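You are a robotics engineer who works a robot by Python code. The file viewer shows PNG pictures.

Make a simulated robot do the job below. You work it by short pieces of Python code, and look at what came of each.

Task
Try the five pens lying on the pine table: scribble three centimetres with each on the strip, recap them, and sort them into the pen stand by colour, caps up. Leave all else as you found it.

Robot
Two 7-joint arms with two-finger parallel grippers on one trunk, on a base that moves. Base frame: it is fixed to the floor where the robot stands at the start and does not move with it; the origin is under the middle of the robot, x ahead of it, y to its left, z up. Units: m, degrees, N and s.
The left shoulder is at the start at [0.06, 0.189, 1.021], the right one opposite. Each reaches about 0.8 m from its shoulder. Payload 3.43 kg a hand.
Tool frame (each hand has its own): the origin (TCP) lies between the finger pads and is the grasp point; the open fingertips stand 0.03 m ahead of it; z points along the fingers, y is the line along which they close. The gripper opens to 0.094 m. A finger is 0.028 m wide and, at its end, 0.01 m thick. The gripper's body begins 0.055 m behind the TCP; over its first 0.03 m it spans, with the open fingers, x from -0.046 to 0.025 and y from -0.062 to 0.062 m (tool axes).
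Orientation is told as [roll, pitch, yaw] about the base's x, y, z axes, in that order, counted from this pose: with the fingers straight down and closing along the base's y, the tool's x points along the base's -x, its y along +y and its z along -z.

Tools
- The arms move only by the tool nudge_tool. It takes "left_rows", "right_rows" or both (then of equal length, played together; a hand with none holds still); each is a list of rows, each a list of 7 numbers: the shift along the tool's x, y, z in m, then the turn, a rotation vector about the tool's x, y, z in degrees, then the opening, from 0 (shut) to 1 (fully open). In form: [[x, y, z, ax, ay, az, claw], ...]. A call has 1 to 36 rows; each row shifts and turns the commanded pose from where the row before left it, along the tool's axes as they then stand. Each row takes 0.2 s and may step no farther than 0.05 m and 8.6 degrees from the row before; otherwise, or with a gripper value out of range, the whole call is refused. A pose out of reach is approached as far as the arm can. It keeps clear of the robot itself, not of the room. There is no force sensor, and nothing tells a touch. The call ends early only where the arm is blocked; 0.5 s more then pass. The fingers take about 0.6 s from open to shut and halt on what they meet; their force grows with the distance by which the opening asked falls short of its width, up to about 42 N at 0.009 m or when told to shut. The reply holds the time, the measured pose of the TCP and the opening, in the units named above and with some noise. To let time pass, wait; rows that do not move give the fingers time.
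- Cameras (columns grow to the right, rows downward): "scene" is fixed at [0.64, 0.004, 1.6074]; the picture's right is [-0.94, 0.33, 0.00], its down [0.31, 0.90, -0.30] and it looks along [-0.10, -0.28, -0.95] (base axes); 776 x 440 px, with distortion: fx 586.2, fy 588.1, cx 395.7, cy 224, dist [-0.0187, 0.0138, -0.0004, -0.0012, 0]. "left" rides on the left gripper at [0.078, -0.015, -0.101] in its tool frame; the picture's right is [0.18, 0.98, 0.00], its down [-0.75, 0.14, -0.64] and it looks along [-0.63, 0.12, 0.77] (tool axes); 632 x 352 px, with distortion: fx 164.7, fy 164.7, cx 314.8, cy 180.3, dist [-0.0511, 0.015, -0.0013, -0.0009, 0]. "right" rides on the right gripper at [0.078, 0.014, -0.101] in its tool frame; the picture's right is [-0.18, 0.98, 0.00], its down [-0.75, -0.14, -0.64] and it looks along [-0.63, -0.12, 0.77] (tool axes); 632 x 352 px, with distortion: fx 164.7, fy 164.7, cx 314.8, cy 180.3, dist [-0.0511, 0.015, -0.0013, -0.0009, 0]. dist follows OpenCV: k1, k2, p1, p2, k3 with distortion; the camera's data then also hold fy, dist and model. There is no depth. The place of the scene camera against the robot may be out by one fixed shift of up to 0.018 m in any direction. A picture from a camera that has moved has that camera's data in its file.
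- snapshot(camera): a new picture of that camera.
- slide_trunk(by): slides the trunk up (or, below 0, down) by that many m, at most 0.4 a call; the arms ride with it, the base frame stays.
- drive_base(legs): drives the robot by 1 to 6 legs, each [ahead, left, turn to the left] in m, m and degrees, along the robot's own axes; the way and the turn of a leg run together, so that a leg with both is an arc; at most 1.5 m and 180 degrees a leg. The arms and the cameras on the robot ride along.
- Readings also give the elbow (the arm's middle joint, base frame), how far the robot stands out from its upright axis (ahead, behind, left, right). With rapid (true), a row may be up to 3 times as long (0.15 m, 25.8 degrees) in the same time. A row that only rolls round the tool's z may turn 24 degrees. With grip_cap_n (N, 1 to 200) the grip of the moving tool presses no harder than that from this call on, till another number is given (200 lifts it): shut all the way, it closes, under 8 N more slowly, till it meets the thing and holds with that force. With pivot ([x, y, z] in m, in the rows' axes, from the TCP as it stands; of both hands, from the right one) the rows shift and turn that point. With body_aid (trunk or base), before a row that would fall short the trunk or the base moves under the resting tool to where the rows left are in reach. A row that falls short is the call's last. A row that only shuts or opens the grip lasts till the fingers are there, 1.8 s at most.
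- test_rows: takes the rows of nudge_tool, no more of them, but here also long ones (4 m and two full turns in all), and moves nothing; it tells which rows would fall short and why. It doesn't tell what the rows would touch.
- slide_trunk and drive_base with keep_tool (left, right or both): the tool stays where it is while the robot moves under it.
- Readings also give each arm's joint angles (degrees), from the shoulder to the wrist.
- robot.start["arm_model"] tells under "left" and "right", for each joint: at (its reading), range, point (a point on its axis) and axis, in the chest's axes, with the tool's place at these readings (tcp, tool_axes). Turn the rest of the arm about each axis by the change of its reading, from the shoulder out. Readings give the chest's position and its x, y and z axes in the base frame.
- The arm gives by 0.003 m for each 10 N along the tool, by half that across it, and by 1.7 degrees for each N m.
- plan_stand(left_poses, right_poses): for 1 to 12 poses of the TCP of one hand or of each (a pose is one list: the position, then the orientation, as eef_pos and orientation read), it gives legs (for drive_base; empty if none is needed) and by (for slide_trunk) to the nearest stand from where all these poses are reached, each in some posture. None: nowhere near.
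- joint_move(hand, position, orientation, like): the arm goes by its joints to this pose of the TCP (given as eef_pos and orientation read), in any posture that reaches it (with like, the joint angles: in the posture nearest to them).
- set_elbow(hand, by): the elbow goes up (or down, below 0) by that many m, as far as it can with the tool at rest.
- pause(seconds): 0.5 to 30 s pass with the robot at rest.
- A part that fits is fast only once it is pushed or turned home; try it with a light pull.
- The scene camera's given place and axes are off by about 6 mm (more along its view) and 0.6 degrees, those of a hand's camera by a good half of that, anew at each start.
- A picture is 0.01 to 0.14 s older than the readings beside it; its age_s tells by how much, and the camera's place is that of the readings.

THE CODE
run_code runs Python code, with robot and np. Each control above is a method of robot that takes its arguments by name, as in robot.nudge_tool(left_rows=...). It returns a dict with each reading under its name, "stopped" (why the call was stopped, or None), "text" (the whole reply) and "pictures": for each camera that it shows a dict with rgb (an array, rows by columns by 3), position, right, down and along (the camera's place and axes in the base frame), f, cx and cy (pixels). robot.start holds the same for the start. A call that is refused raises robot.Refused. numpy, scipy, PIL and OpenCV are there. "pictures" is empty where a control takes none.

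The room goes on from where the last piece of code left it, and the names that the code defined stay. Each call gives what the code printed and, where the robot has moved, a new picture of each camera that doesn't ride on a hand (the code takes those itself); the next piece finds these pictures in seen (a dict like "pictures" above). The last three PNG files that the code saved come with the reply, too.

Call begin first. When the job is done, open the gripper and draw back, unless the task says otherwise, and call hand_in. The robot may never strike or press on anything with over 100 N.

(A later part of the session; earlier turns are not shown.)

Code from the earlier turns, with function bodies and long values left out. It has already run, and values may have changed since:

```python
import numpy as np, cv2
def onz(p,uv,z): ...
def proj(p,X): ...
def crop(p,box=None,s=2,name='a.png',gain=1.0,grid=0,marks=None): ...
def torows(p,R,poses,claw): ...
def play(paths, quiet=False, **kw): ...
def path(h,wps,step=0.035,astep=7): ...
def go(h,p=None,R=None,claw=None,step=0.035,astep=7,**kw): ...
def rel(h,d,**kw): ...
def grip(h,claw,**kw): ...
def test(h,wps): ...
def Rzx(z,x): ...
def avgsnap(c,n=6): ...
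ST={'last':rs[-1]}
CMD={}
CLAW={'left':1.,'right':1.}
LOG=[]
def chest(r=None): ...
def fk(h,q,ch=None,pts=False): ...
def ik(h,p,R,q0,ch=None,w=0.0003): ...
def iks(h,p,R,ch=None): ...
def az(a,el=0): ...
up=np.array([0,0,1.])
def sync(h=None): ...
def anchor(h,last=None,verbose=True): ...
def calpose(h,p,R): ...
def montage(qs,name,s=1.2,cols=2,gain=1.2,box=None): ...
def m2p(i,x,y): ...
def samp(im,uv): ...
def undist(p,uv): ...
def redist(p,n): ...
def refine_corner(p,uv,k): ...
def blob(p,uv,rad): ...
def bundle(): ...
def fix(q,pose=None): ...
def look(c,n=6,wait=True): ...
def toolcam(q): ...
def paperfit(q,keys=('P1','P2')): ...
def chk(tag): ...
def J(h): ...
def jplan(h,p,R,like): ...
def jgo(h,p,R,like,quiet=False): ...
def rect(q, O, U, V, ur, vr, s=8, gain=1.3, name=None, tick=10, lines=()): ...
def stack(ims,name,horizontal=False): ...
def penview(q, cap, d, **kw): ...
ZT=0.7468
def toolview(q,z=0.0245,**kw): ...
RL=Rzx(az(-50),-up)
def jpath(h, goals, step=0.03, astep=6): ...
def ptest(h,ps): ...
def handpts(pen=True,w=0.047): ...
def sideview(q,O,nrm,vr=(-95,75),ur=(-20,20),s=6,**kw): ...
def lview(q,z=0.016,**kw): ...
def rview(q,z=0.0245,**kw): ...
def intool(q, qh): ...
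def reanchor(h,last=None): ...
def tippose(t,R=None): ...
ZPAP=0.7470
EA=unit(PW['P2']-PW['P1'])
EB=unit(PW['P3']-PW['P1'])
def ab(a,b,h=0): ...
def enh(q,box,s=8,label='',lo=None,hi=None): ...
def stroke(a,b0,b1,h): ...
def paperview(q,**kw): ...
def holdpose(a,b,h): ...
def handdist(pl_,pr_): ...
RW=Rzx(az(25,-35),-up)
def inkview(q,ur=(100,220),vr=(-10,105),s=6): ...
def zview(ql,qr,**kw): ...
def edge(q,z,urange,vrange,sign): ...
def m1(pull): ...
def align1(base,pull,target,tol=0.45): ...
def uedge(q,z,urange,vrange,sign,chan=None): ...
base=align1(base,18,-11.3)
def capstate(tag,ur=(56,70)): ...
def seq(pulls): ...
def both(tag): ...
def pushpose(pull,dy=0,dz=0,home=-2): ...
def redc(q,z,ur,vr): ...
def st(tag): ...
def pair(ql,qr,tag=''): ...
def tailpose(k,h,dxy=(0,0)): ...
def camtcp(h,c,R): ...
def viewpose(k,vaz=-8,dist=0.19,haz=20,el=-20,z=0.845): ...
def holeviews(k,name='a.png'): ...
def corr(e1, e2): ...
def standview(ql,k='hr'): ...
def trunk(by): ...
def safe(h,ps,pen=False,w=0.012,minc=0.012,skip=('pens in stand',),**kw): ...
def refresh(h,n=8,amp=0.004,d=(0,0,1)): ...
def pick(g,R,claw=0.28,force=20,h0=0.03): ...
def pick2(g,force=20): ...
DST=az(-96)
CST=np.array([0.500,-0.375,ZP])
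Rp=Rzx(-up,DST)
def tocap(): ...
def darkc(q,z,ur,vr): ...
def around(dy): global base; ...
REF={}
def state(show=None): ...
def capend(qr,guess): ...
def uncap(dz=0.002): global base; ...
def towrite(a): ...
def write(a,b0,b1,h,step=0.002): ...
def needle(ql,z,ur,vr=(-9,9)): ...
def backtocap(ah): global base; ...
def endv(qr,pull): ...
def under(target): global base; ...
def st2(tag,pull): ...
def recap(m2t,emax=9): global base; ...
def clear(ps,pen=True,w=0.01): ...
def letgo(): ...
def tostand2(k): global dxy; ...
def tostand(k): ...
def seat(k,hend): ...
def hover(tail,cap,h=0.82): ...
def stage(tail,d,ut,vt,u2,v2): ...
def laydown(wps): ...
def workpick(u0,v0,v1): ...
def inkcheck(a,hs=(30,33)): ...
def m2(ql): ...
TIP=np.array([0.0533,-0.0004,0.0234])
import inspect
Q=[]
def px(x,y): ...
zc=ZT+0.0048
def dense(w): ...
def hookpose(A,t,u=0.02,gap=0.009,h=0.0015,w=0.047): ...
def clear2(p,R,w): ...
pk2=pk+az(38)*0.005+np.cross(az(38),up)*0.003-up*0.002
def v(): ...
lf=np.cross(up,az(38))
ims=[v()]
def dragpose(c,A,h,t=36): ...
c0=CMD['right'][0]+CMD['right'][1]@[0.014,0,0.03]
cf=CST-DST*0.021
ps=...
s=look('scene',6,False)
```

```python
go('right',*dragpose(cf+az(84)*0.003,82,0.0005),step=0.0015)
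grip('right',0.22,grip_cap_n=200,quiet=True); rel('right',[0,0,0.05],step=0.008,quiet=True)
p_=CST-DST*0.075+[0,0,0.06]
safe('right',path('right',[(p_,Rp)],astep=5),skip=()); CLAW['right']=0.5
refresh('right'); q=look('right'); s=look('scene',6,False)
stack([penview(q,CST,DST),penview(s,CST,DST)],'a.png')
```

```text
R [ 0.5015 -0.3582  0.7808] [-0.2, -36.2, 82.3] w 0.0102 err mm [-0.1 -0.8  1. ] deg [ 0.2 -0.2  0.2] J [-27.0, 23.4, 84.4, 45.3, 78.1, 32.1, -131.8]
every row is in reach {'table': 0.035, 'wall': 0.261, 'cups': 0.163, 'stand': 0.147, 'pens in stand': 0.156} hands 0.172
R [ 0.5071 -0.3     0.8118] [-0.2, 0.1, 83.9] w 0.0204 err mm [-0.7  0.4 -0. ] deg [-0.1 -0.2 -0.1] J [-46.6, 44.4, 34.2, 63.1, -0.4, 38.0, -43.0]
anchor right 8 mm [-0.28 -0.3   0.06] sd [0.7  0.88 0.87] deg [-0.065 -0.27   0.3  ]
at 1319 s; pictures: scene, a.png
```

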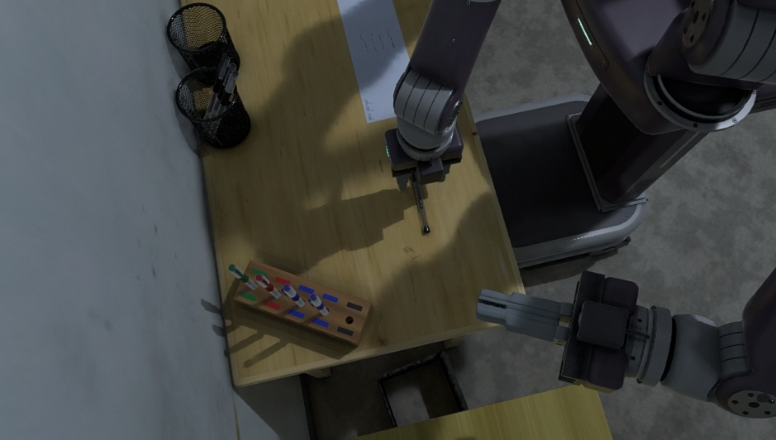

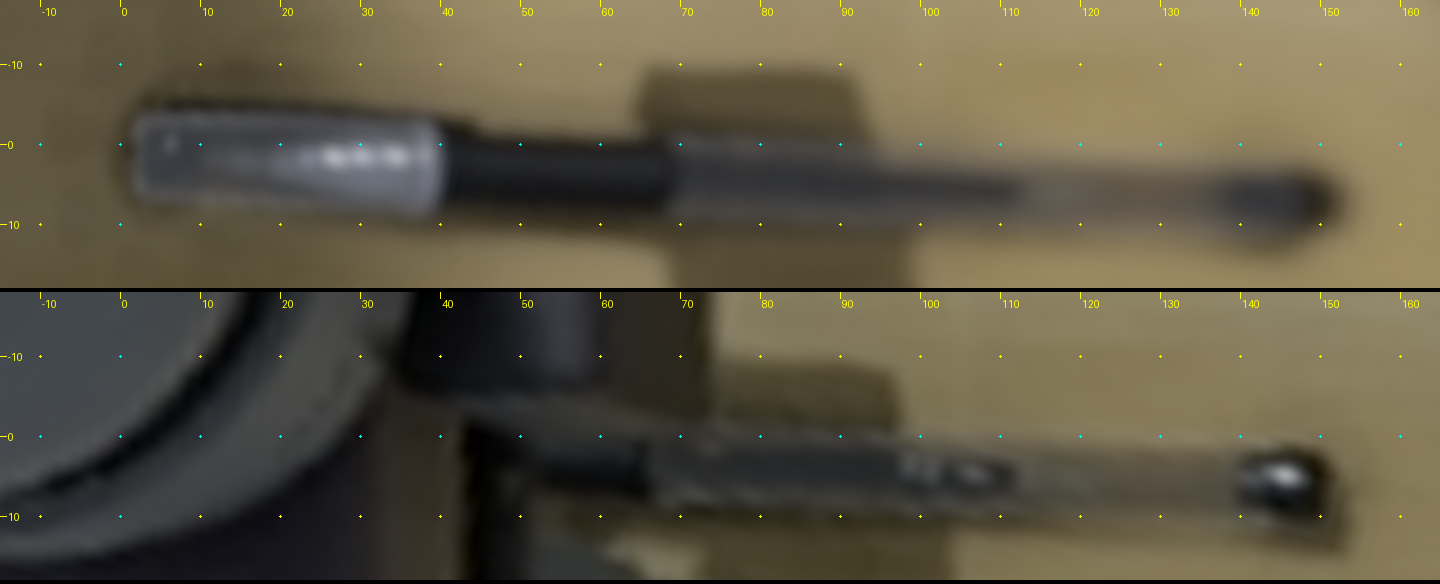

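```python
qc=workpick(1.5,1.7,7.0)
```

```text
R [ 0.5092 -0.3129  0.7749] [0.1, -0.3, 82.0] w 0.0224 err mm [-1.2 -0.1  0.2] deg [0.3 0.1 0. ] J [-45.1, 48.7, 35.4, 61.6, 0.8, 34.2, -43.5]
R [ 0.511 -0.314  0.774] [0.2, -0.2, 81.9] w 0.0095 err mm [ 0.6 -1.2 -0.7] deg [ 0.2  0.2 -0.1] J [-45.1, 49.0, 35.1, 61.3, 0.6, 34.5, -43.4]
R [ 0.511 -0.314  0.774] [0.2, -0.2, 81.9] w 0.009 err mm [ 0.6 -1.2 -0.7] deg [ 0.2  0.2 -0.1] J [-45.1, 49.0, 35.1, 61.3, 0.6, 34.5, -43.4]
R [ 0.5103 -0.3121  0.8039] [0.4, -0.1, 81.9] w 0.0089 err mm [-0.1  0.7 -0.8] deg [ 0.2  0.4 -0.1] J [-45.1, 44.9, 34.7, 63.6, 0.6, 36.8, -43.3]
at 1327 s; pictures: scene, b.png
```

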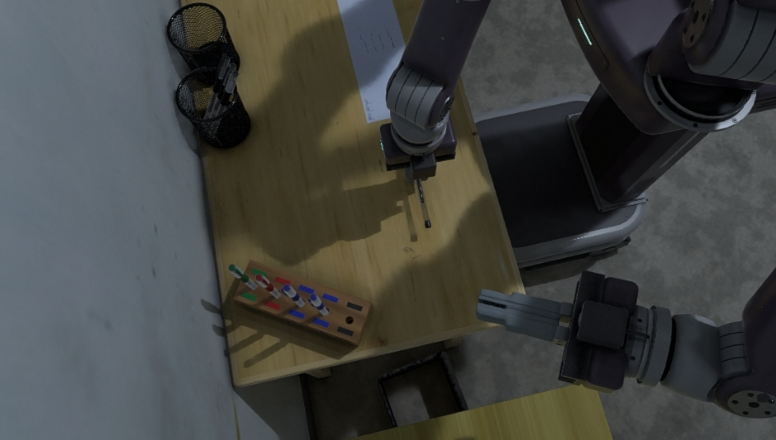

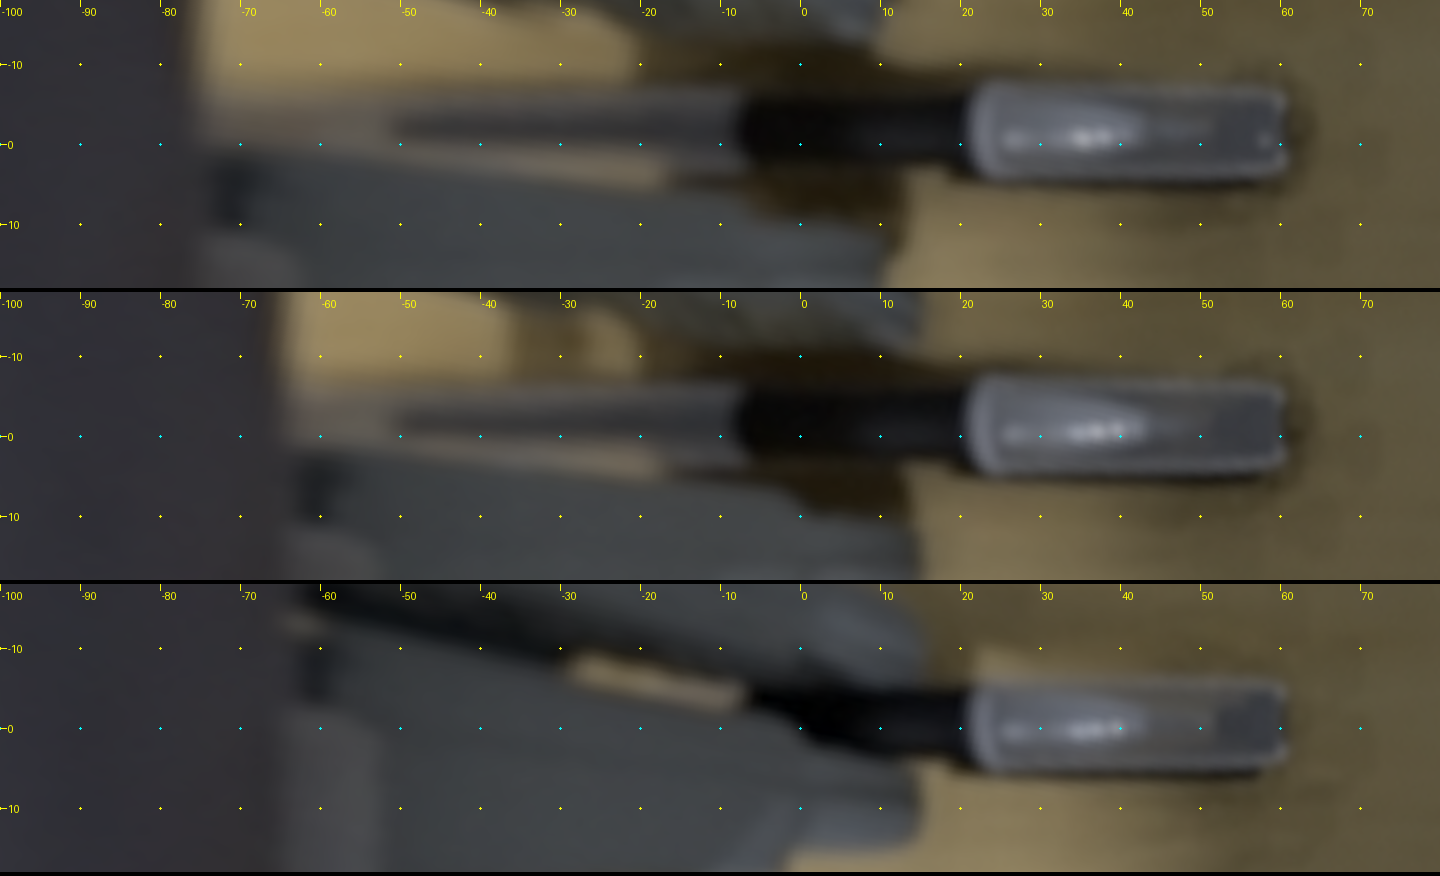

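```python
tocap()
```

```text
jpath 26 [-10.  33.  25. 118. -46. -87.   3.] tcp [ 0.494 -0.503  0.931] [ 0.62  -0.408  1.02 ] cam min z 0.919
every row is in reach {'table': 0.147, 'wall': 0.141, 'cups': 0.083, 'stand': 0.236, 'pens in stand': 0.235} hands 0.273
R [ 0.5734 -0.43    1.021 ] [58.2, -89.4, -8.0] w 0.0089 err mm [-0.9 -1.2  1. ] deg [0.1 0.6 0.2] J [-9.9, 5.7, 66.8, 90.4, -47.5, -78.1, 12.9]
every row is in reach {'table': 0.105, 'wall': 0.238, 'cups': 0.178, 'stand': 0.171, 'pens in stand': 0.169} hands 0.025
L [ 0.5541 -0.3602  0.9606] [-168.0, -89.9, 118.0] w 0.0374 err mm [3.3 3.1 3.6] deg [-0.1 -0.   0. ] J [13.0, 17.9, 65.9, 99.2, -56.9, -91.7, -2.5]
anchor left 6 mm [0.84 2.54 0.02] sd [1.21 0.55 0.57] deg [-0.114 -0.016  0.167]
anchor right 6 mm [ 1.81 -0.58  0.02] sd [0.6  1.25 0.51] deg [ 0.044  0.481 -0.067]
at 1353 s; pictures: scene, a.png
```

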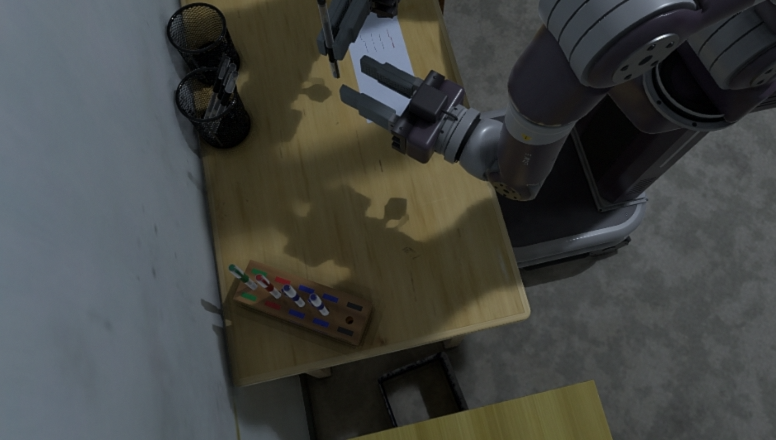

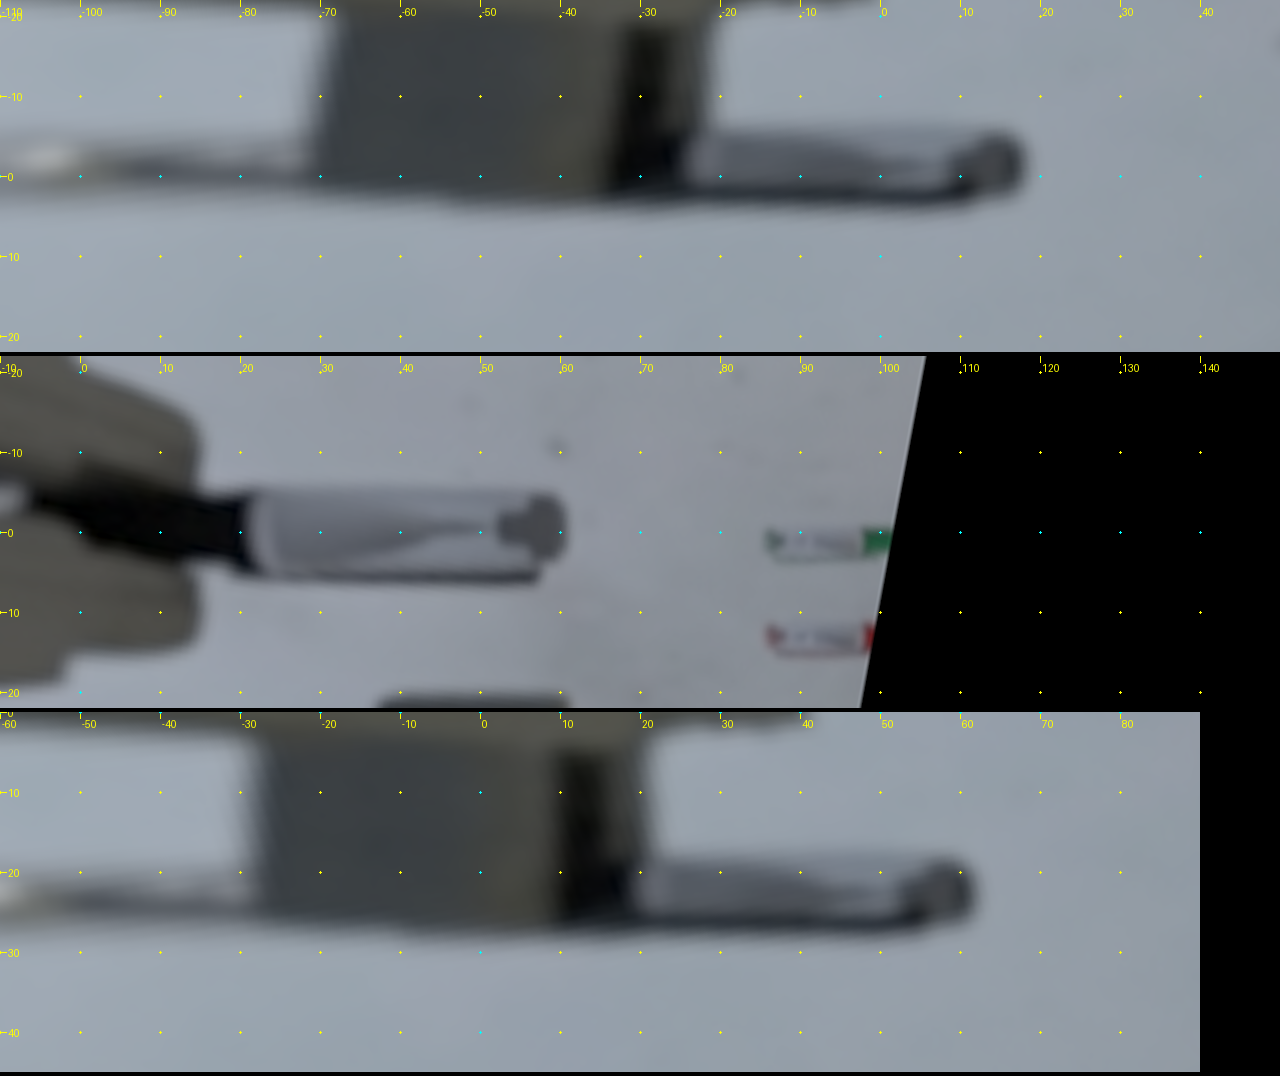

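```python
ql,qr=around(-0.5); ce=uedge(ql,.018,(14,26),(-3,2),1); print(ce)
```

```text
m1 -15.38 cap in left [15.37  1.13]
m1 -12.05 cap in left [16.15 -2.69]
m1 -12.21 cap in left [16.26 -0.32]
m1 -13.14 cap in left [16.18 -0.64]
18.5
at 1359 s; pictures: scene, a.png
```

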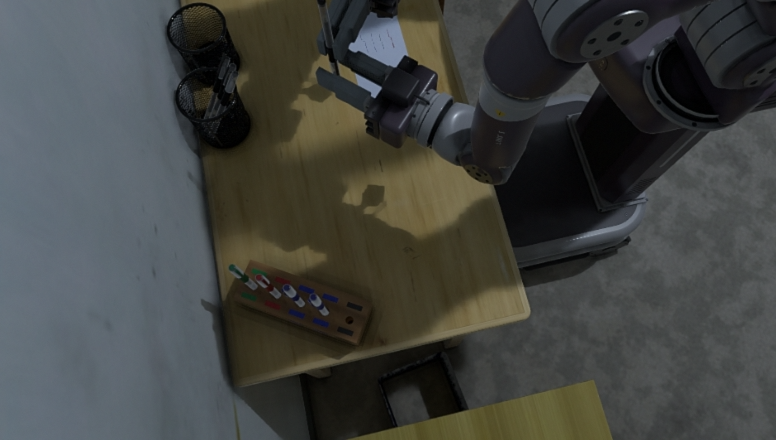

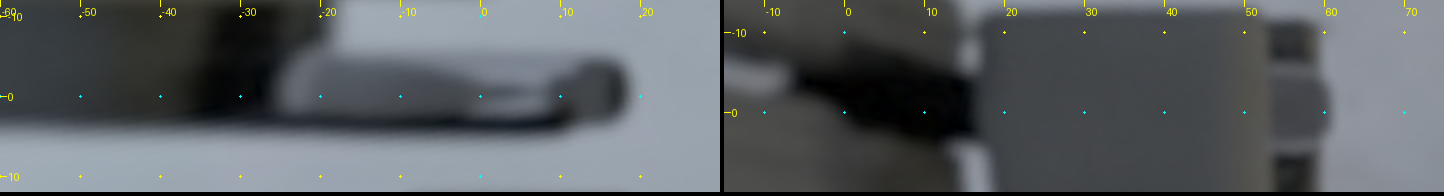

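```python
uncap((20.8-ce)/1000)
```

```text
L [ 0.5777 -0.396   0.9589] [8.5, -89.7, -58.5] w 0.0105 err mm [-1.3  0.4 -0.4] deg [ 0.3  0.2 -0. ] J [4.2, 19.9, 63.4, 95.9, -48.1, -89.3, 0.5]
ref {'end': 60.87, 'm1': -12.67, 'm2': 4.32} [16.9731 -0.295 ] [58.7424 -0.3979]
L [ 0.5784 -0.397   0.9476] [30.7, -89.9, -80.7] w 0.0104 err mm [-0.6 -0.6  0.3] deg [ 0.1  0.  -0. ] J [4.2, 22.5, 63.9, 93.7, -48.2, -90.0, -0.1]
L [ 0.58   -0.3972  0.9297] [15.7, -90.0, -65.7] w 0.0104 err mm [ 1.  -0.8  0.4] deg [ 0.  0. -0.] J [4.2, 26.2, 64.6, 90.6, -48.2, -90.9, -1.2]
at 1366 s; pictures: scene, a.png, b.png
```

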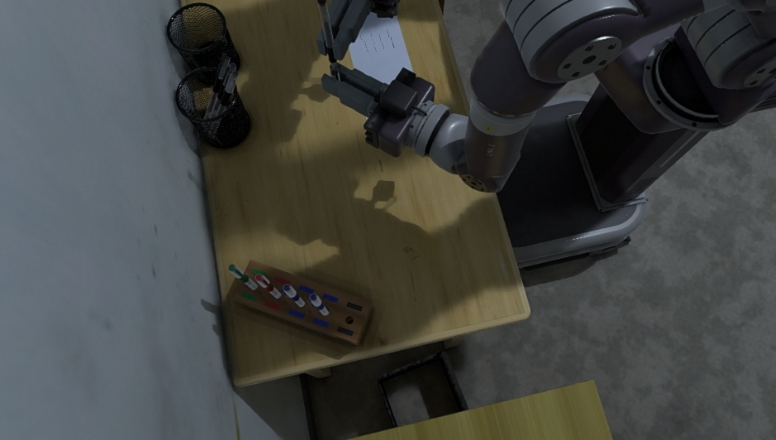

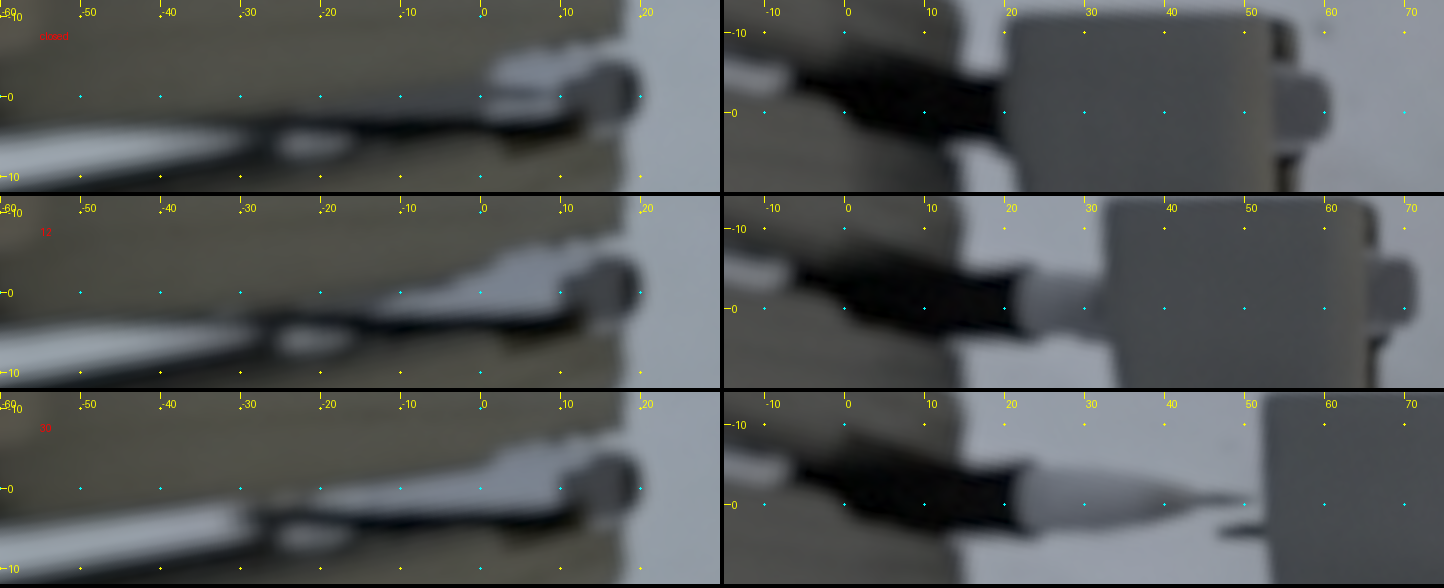

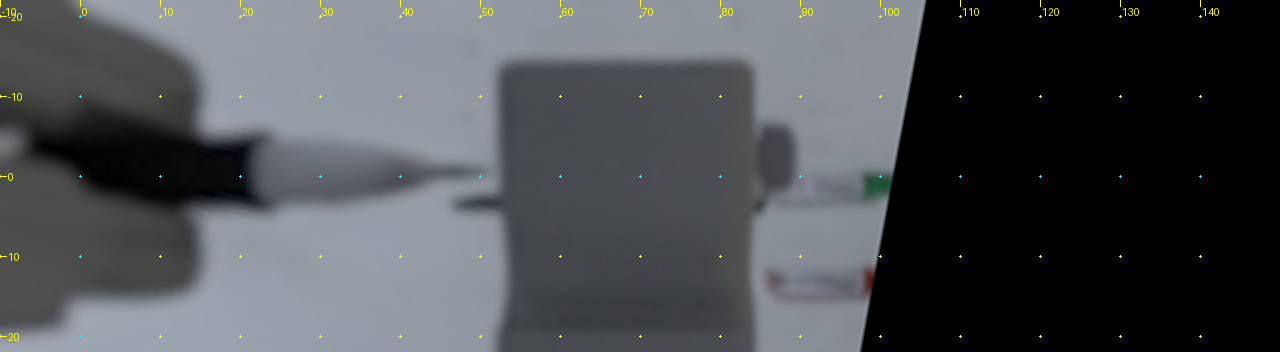

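```python
print(TIP); TIP=np.array([(REF['end']-9)/1000,-0.0004,TIP[2]]); print(TIP)
ah=towrite(45)
q=look('right',10); s=look('scene',10,False)
stack([inkview(q,(100,290)),inkview(s,(100,290))],'a.png'); rview(q,gain=1.5,name='b.png')
print(ptest('right',path('right',[(tippose(ab(45,182,-3)),RW),(tippose(ab(45,222,-3)),RW)])))
```

```text
[ 0.0533 -0.0004  0.0234]
[ 0.0519 -0.0004  0.0234]
every row is in reach {'table': 0.027, 'wall': 0.216, 'cups': 0.131, 'stand': 0.294, 'pens in stand': 0.287} hands 0.127
R [ 0.4986 -0.5993  0.8402] [-0.1, -55.3, 25.0] w 0.0089 err mm [1.5 1.6 2.3] deg [ 0.1 -0.3 -0.1] J [11.9, 10.8, 75.5, 98.2, -40.7, -58.7, -3.7]
every row is in reach {'table': 0.019, 'wall': 0.246, 'cups': 0.141, 'stand': 0.176, 'pens in stand': 0.171} hands 0.095
L [ 0.5051 -0.4441  0.8012] [-0.1, -21.8, -100.1] w 0.0104 err mm [1.2 3.4 2. ] deg [ 0.2  0.1 -0.1] J [-16.7, 34.5, 37.4, 93.2, -113.5, -23.4, 39.0]
anchor left 6 mm [-0.12  0.87  0.08] sd [0.83 1.03 0.6 ] deg [ 0.205  0.011 -0.069]
anchor right 8 mm [-0.16  0.37 -0.17] sd [0.69 0.7  0.71] deg [ 0.097 -0.327 -0.072]
hold 0 0.6
hold -2 0.1
hold -4 0.1
every row is in reach
at 1392 s; pictures: scene, a.png, b.png
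```

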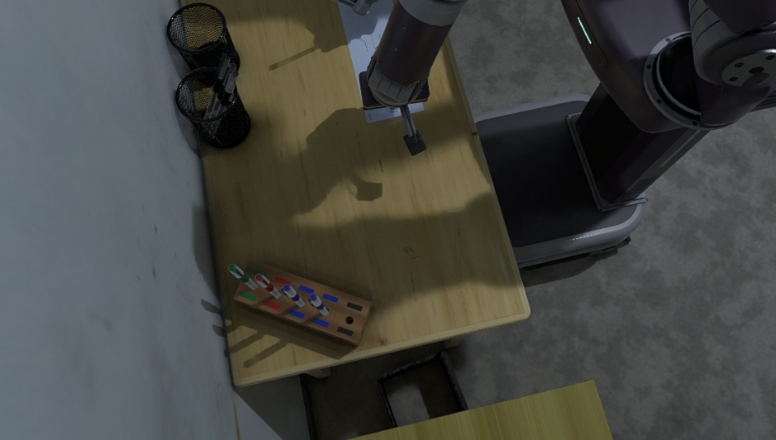

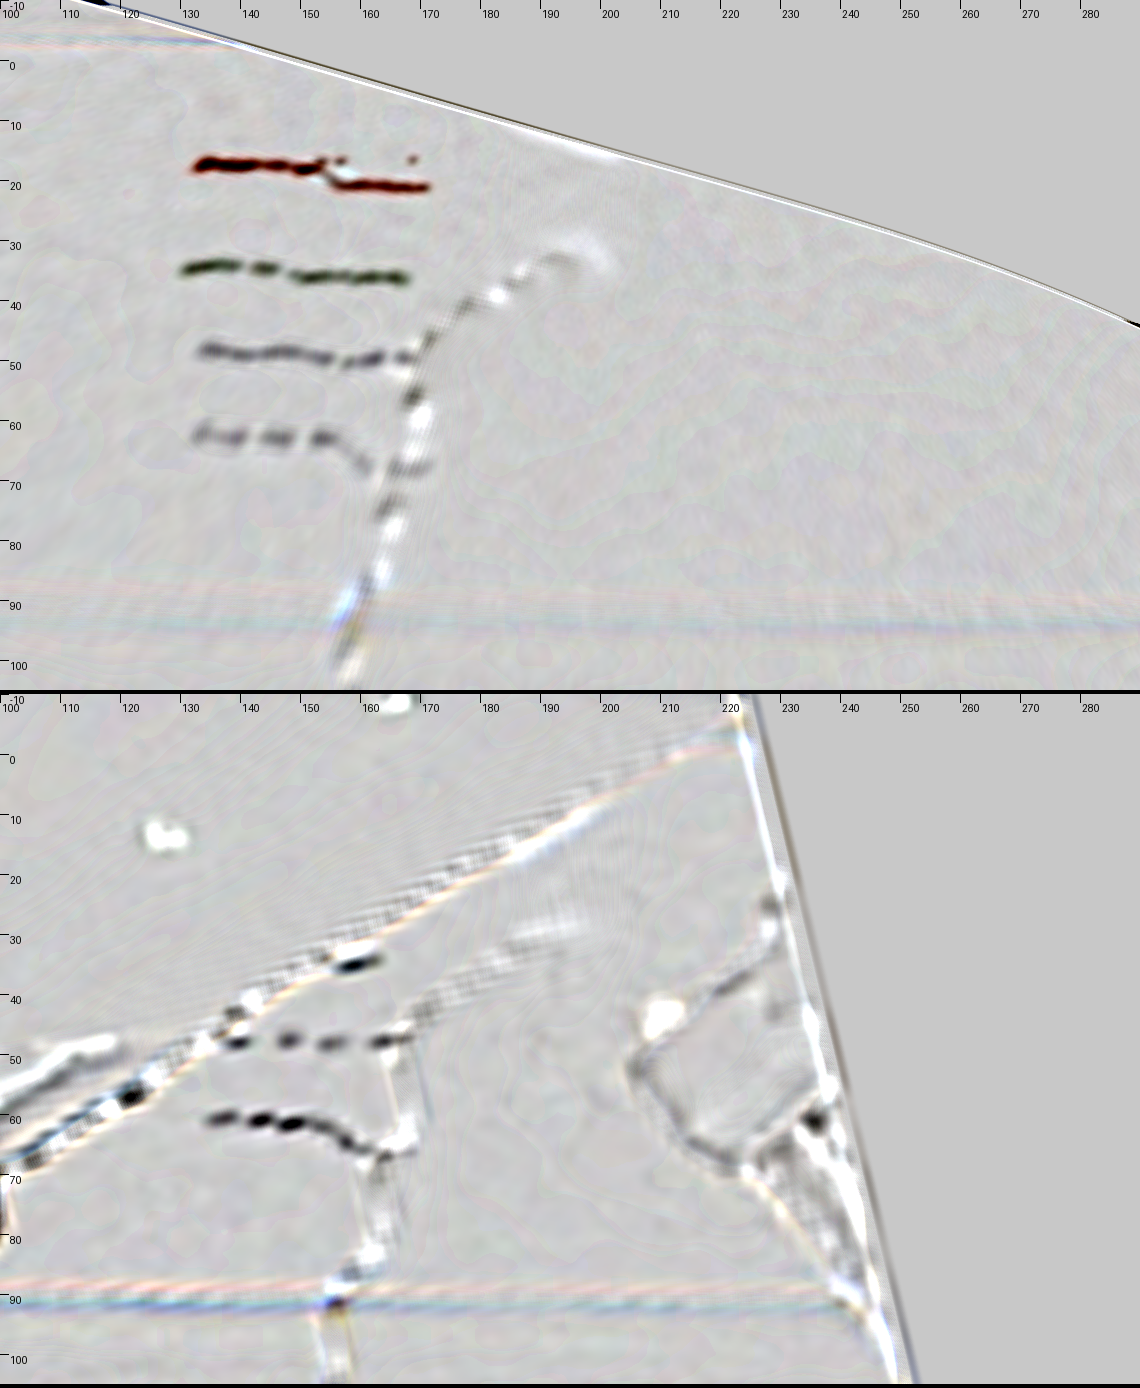

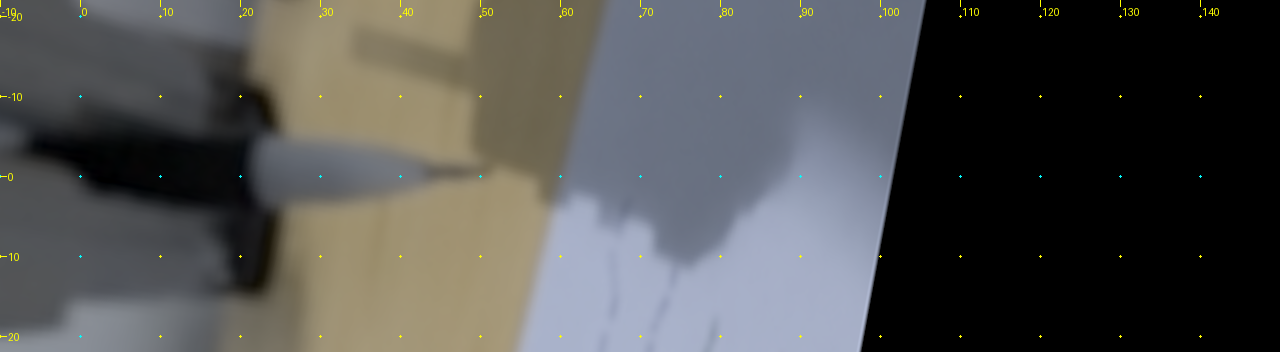

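```python
write(45,183,222,-3.0)
ims=[]
for i,h in enumerate((30,33)):
    go('right',tippose(ab(45+38+i,225+2*i,h)),quiet=True); q=look('right',10); ims.append(inkview(q,(160,240),(10,80),8))
stack(ims,'c.png',True)
```

```text
tip heights [-1.2, -1.7]
at 1405 s; pictures: scene, a.png, b.png, c.png
```

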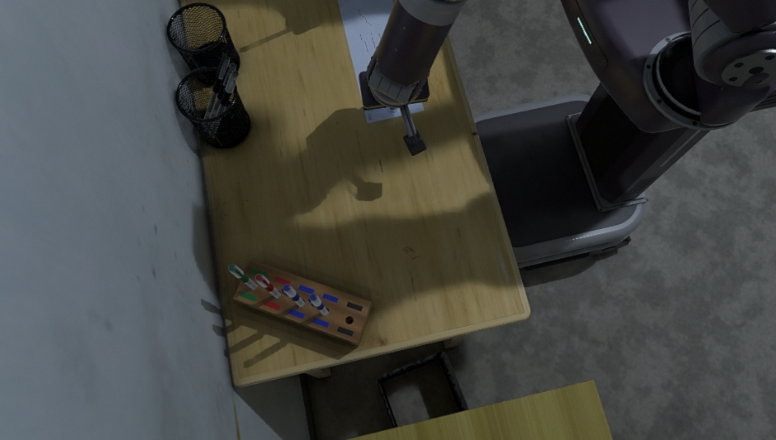

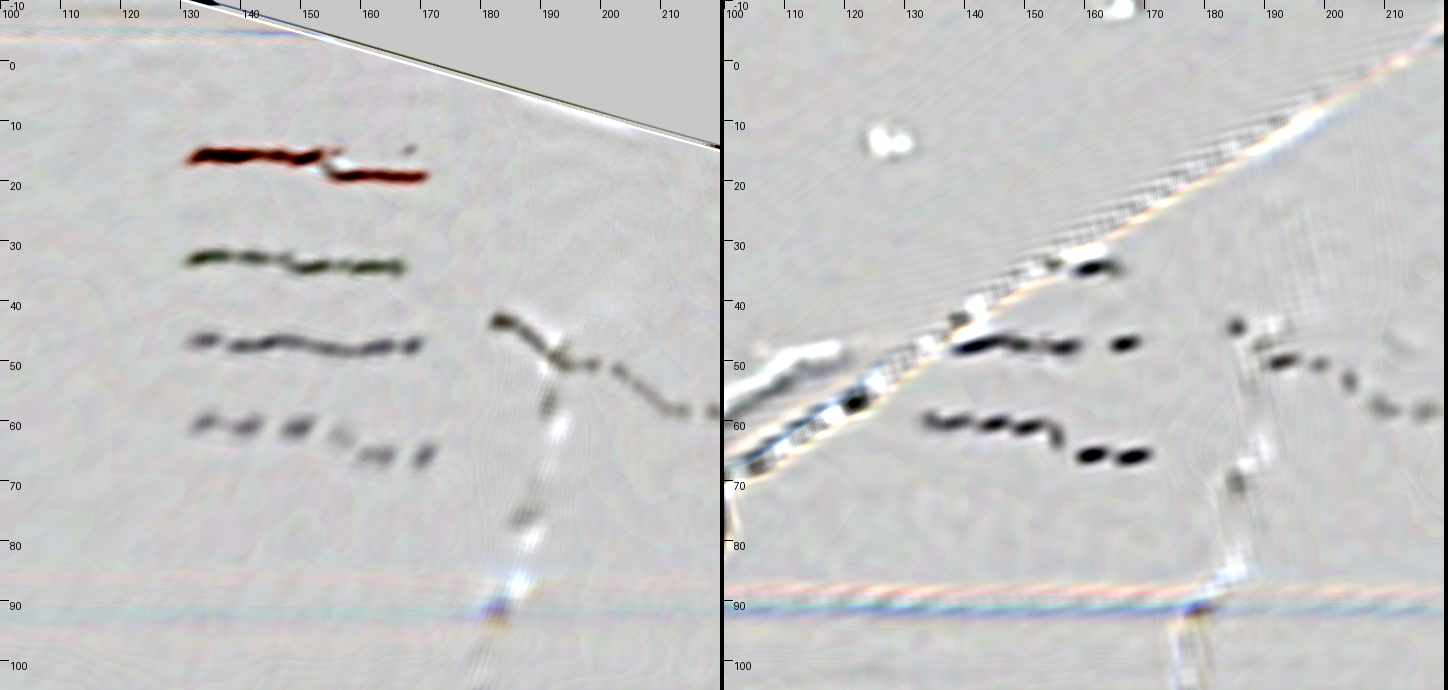

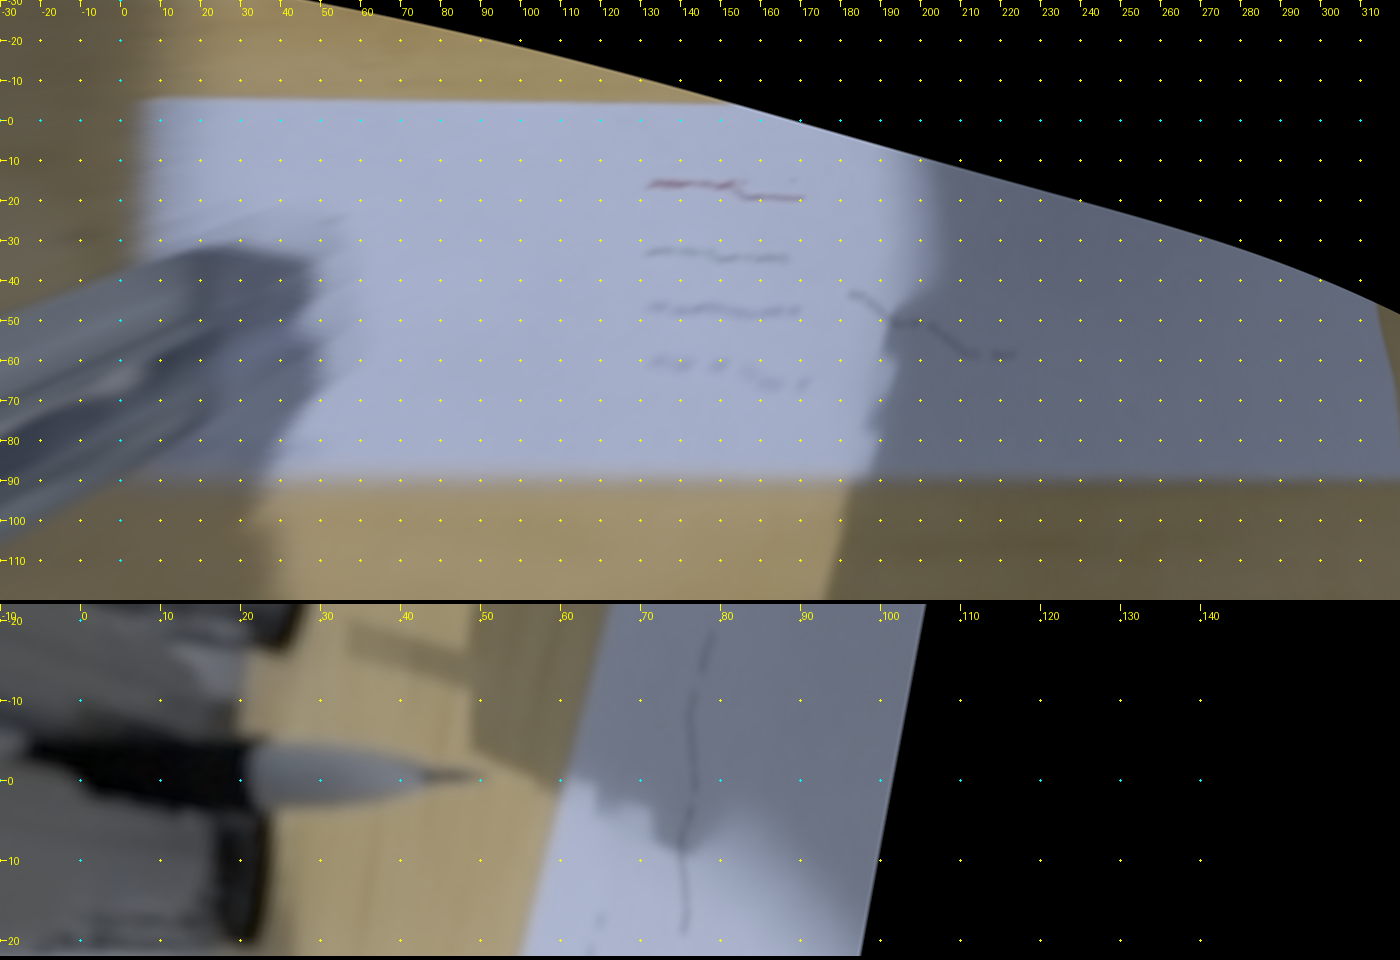

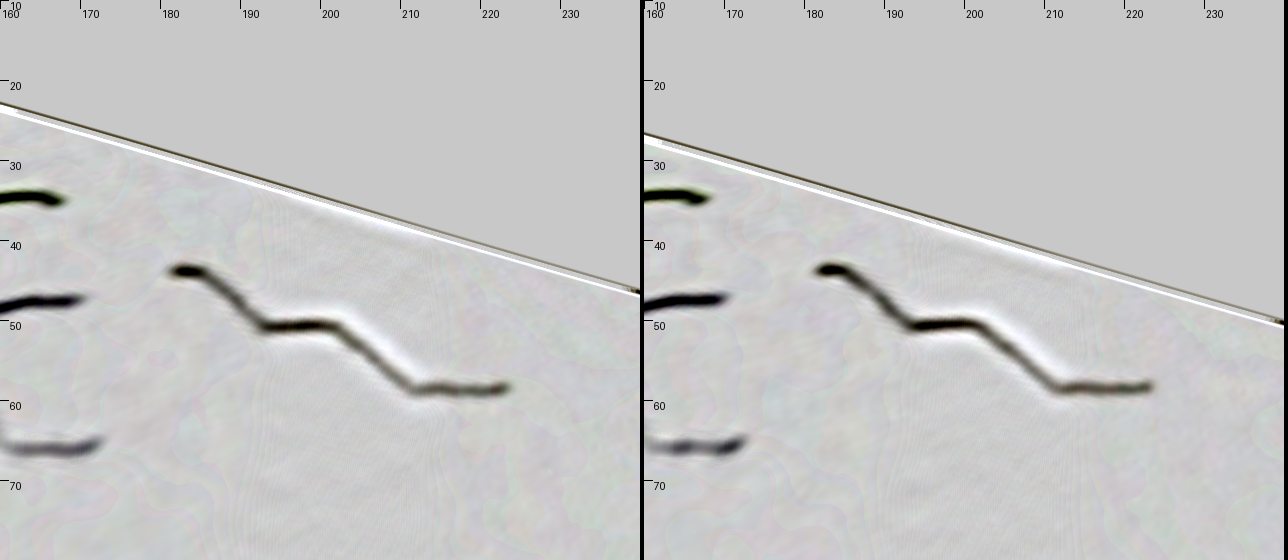

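```python
print(type(LOG[-1]), [type(x) for x in LOG[-1]] if not isinstance(LOG[-1],dict) else LOG[-1].keys())
print(LOG[-1])
ql=look('left',10); crop(ql,(120,0,520,300),3,'a.png',1.5)
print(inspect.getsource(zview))
```

```text
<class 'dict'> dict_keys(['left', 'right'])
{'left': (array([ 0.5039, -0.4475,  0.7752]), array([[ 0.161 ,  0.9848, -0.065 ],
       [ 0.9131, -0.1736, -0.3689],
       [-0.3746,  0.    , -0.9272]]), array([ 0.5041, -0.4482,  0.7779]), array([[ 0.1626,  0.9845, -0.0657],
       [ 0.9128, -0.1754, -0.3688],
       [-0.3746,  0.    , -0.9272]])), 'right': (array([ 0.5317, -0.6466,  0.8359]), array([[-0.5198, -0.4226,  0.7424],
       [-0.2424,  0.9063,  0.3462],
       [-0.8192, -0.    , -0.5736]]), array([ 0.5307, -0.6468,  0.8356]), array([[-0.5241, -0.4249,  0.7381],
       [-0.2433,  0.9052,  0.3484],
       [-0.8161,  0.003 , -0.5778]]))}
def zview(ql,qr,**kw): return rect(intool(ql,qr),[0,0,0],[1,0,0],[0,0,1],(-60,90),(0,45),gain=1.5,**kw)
at 1405 s; pictures: scene, a.png
```

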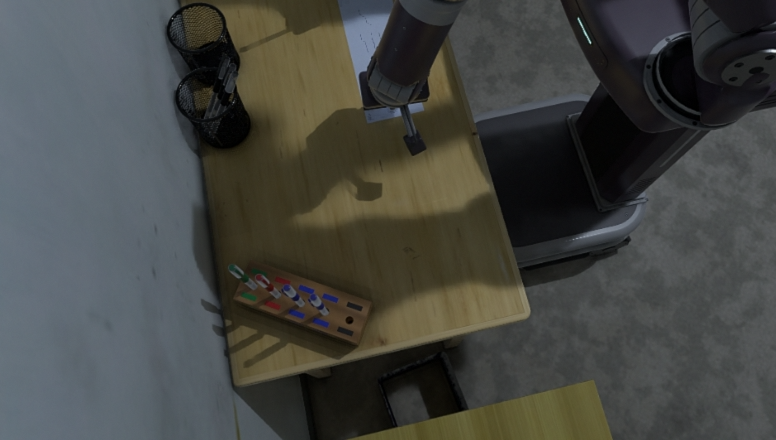

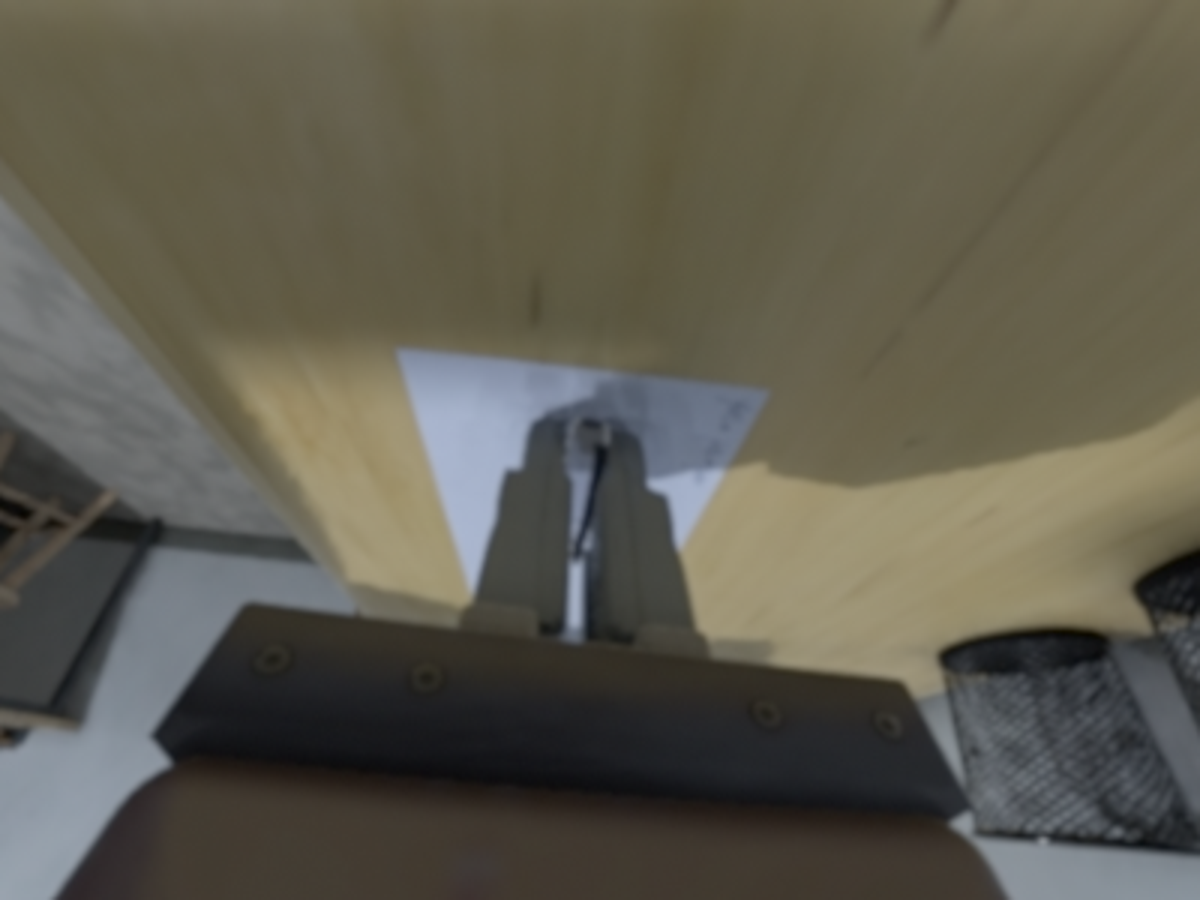

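```python
O_=ab(0,0)
for L in LOG[-9:]:
    pc,Rc,pm,Rm=L['right']
    f=lambda p,R:np.round([((p+R@TIP)-O_)@EA*1000,((p+R@TIP)-O_)@EB*1000,((p+R@TIP)[2]-ZPAP)*1000],1)
    print(f(pc,Rc),f(pm,Rm))
print(ST['last'].keys())
print({k:v for k,v in ST['last'].items() if 'chest' in k or 'base' in k})
```

```text
[ 44.7 184.4  34.8] [ 44.3 184.5  34.5]
[ 44.6 182.9  10. ] [ 43.4 183.1   7.8]
[ 44.6 182.9   2. ] [ 44.  182.1   1.1]
[ 44.6 182.9  -3. ] [ 43.3 181.7  -1.2]
[ 44.5 221.9  -3. ] [ 43.5 220.   -1.7]
[ 44.5 221.9   8. ] [ 43.7 222.7   7.7]
[ 44.5 204.9  35. ] [ 44.9 205.3  34.6]
[ 82.5 224.8  30. ] [ 81.4 225.4  29.1]
[ 83.5 226.8  33. ] [ 82.2 227.2  32.7]
dict_keys(['stopped', 'text', 'time', 'left_eef_pos', 'left_orientation', 'left_grip_width', 'left_joint angles', 'left_elbow', 'right_eef_pos', 'right_orientation', 'right_grip_width', 'right_joint angles', 'right_elbow', 'trunk travel left (down, up)', 'robot x, y, heading', 'stands out', 'chest position', 'chest axes', 'pictures'])
{'chest position': [0.1119, -0.414, 1.0975], 'chest axes': [[0.9945, -0.1049, -0.0007], [0.1049, 0.9945, 0.0008], [0.0006, -0.0009, 1.0]]}
at 1405 s; pictures: none, as the robot has not moved
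```

```python
backtocap(ah)
ql=look('left',10); qr=look('right',10); stack([zview(ql,qr),rview(qr,gain=1.5)],'c.png')
```

```text
every row is in reach {'table': 0.043, 'wall': 0.246, 'cups': 0.142, 'stand': 0.176, 'pens in stand': 0.171} hands 0.139
L [ 0.5211 -0.2734  1.0004] [176.2, -89.8, 133.8] w 0.0104 err mm [ 1.1 -3.4  0.4] deg [-0.1 -0.1 -0. ] J [36.4, 11.2, 59.8, 108.6, -80.4, -90.1, 0.3]
every row is in reach {'table': 0.05, 'wall': 0.203, 'cups': 0.124, 'stand': 0.288, 'pens in stand': 0.266} hands 0.108
R [ 0.5752 -0.429   1.0173] [68.6, -89.7, -18.3] w 0.0092 err mm [ 0.9 -0.2 -2.7] deg [0.1 0.3 0.3] J [-10.1, 8.8, 62.8, 92.4, -47.3, -78.9, 12.0]
anchor left 6 mm [-0.62 -1.7  -0.27] sd [0.89 1.09 0.32] deg [-0.07  -0.071 -0.05 ]
anchor right 6 mm [ 0.01 -0.67 -1.2 ] sd [0.31 0.7  0.69] deg [0.139 0.357 0.217]
Traceback (most recent call last):
  File "code130", line 1, in <module>
    backtocap(ah)
    ~~~~~~~~~^^^^
  File "code79", line 16, in backtocap
    ql=look('left'); v=needle(ql,0.059,(14,24)); print('needle y',round(v,2))
                       ~~~~~~^^^^^^^^^^^^^^^^^^
  File "code79", line 3, in needle
    a,us,vs=rect(toolcam(ql),[0,0,z],[1,0,0],[0,1,0],ur,vr,s=10,name='raw'); g=a.mean((1,2)); w=np.percentile(g,70)-g; w=np.clip(w-0.4*w.max(),0,None)
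            ~~~~^^^^^^^^^^^^^^^^^^^^^^^^^^^^^^^^^^^^^^^^^^^^^^^^^^^^^^^^^^^
TypeError: 'numpy.ndarray' object is not callable
at 1429 s; pictures: scene
```

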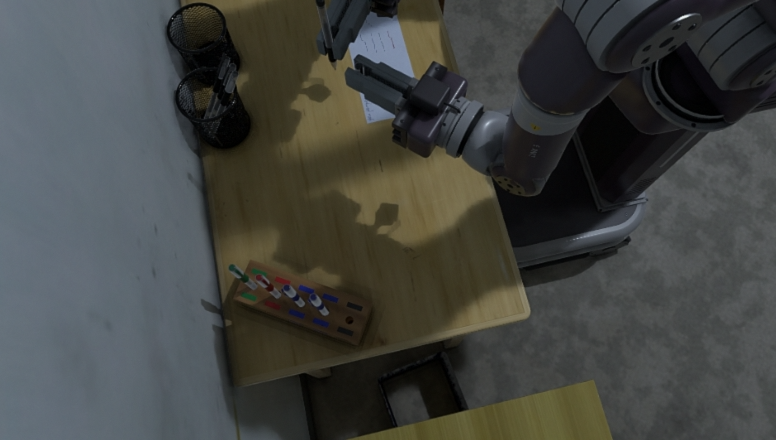

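```python
import types,dis
mine={'pc','Rc','pm','Rm','L','f','O_','v','px','Q','zc','TK','CK','dk','dense','pk','Rk','back','pk2','lf','c0','cf','p_','ims','c','p','y','A','t','im','n','k','h','i','s','q','q1','s1','qc','R','ce'}
def gl(code):
    o={i.argval for i in dis.get_instructions(code) if i.opname=='LOAD_GLOBAL'}
    for c_ in code.co_consts:
        if isinstance(c_,types.CodeType): o|=gl(c_)
    return o
for n_,f_ in list(globals().items()):
    if isinstance(f_,types.FunctionType) and f_.__globals__ is globals():
        x_=gl(f_.__code__)&mine
        if x_: print(n_,x_)
print(gl(rect.__code__),gl(proj.__code__),gl(onz.__code__),gl(toolcam.__code__))
dis.dis(proj)
```

```text
ray {'Rc'}
proj {'Rc'}
bundle {'Rc'}
rect {'Rc'}
f {'O_'}
clear2 {'dense'}
hookpose {'dk', 'CK'}
{'str', 'np', 'cv2', 'range', 'int', 'ImageDraw', 'Rc', 'Image'} {'np', 'cv2', 'len', 'Kof', 'float', 'Rc'} {'ray'} {'fix', 'np'}
 18           RESUME                   0

 19           LOAD_GLOBAL              0 (np)
              LOAD_ATTR                2 (atleast_2d)
              PUSH_NULL
              LOAD_GLOBAL              0 (np)
              LOAD_ATTR                4 (array)
              PUSH_NULL
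              LOAD_FAST                1 (X)
              LOAD_GLOBAL              6 (float)
              CALL                     2
              CALL                     1
              STORE_FAST_LOAD_FAST    17 (X, X)
              LOAD_FAST                0 (p)
              LOAD_CONST               1 ('position')
              BINARY_SUBSCR
              BINARY_OP               10 (-)
              LOAD_GLOBAL              9 (Rc + NULL)
              LOAD_FAST                0 (p)
              CALL                     1
              BINARY_OP                4 (@)
              STORE_FAST               2 (c)

 20           LOAD_GLOBAL             10 (cv2)
              LOAD_ATTR               12 (projectPoints)
              PUSH_NULL
              LOAD_FAST                2 (c)
              LOAD_ATTR               15 (reshape + NULL|self)
              LOAD_CONST               2 (-1)
              LOAD_CONST               3 (1)
              LOAD_CONST               4 (3)
              CALL                     3
              LOAD_GLOBAL              0 (np)
              LOAD_ATTR               16 (zeros)
              PUSH_NULL
              LOAD_CONST               4 (3)
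              CALL                     1
              LOAD_GLOBAL              0 (np)
              LOAD_ATTR               16 (zeros)
              PUSH_NULL
              LOAD_CONST               4 (3)
              CALL                     1
              LOAD_GLOBAL             19 (Kof + NULL)
              LOAD_FAST                0 (p)
              CALL                     1
              LOAD_GLOBAL              0 (np)
              LOAD_ATTR                4 (array)
              PUSH_NULL
              LOAD_FAST                0 (p)
              LOAD_CONST               5 ('dist')
              BINARY_SUBSCR
              LOAD_GLOBAL              6 (float)
              CALL                     2
              CALL                     5
              UNPACK_SEQUENCE          2
              STORE_FAST_STORE_FAST   52 (uv, _)

 21           LOAD_FAST                3 (uv)
              LOAD_ATTR               15 (reshape + NULL|self)
              LOAD_CONST               2 (-1)
              LOAD_CONST               6 (2)
              CALL                     2
              STORE_FAST               3 (uv)

 22           LOAD_GLOBAL             21 (len + NULL)
              LOAD_FAST                3 (uv)
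              CALL                     1
              LOAD_CONST               3 (1)
              COMPARE_OP              88 (bool(==))
              POP_JUMP_IF_FALSE        5 (to L1)
              LOAD_FAST                3 (uv)
              LOAD_CONST               7 (0)
              BINARY_SUBSCR
              RETURN_VALUE
      L1:     LOAD_FAST                3 (uv)
              RETURN_VALUE
at 1429 s; pictures: none, as the robot has not moved
```

```python
def Rc(p): return np.array([p['right'],p['down'],p['along']],float).T
print(onz(Q[0],px(709,504),zc))
for it in range(5):
    go('left',base-RL@[0,0,0.04]+[0,0,0.02],RL,step=0.001,quiet=True)
    ql=look('left'); v_=needle(ql,0.059,(14,24)); print('needle y',round(v_,2))
    if abs(v_+0.7)<0.5: break
    base=base+RL@[0,(v_+0.7)/1000,0]
ql=look('left',10); qr=look('right',10); stack([lview(ql,z=0.059,gain=1.5),zview(ql,qr),rview(qr,gain=1.5)],'a.png')
```

```text
[ 0.6814 -0.5534  0.7516]
needle y -2.94
needle y 0.05
needle y -0.83
at 1433 s; pictures: scene, a.png
```

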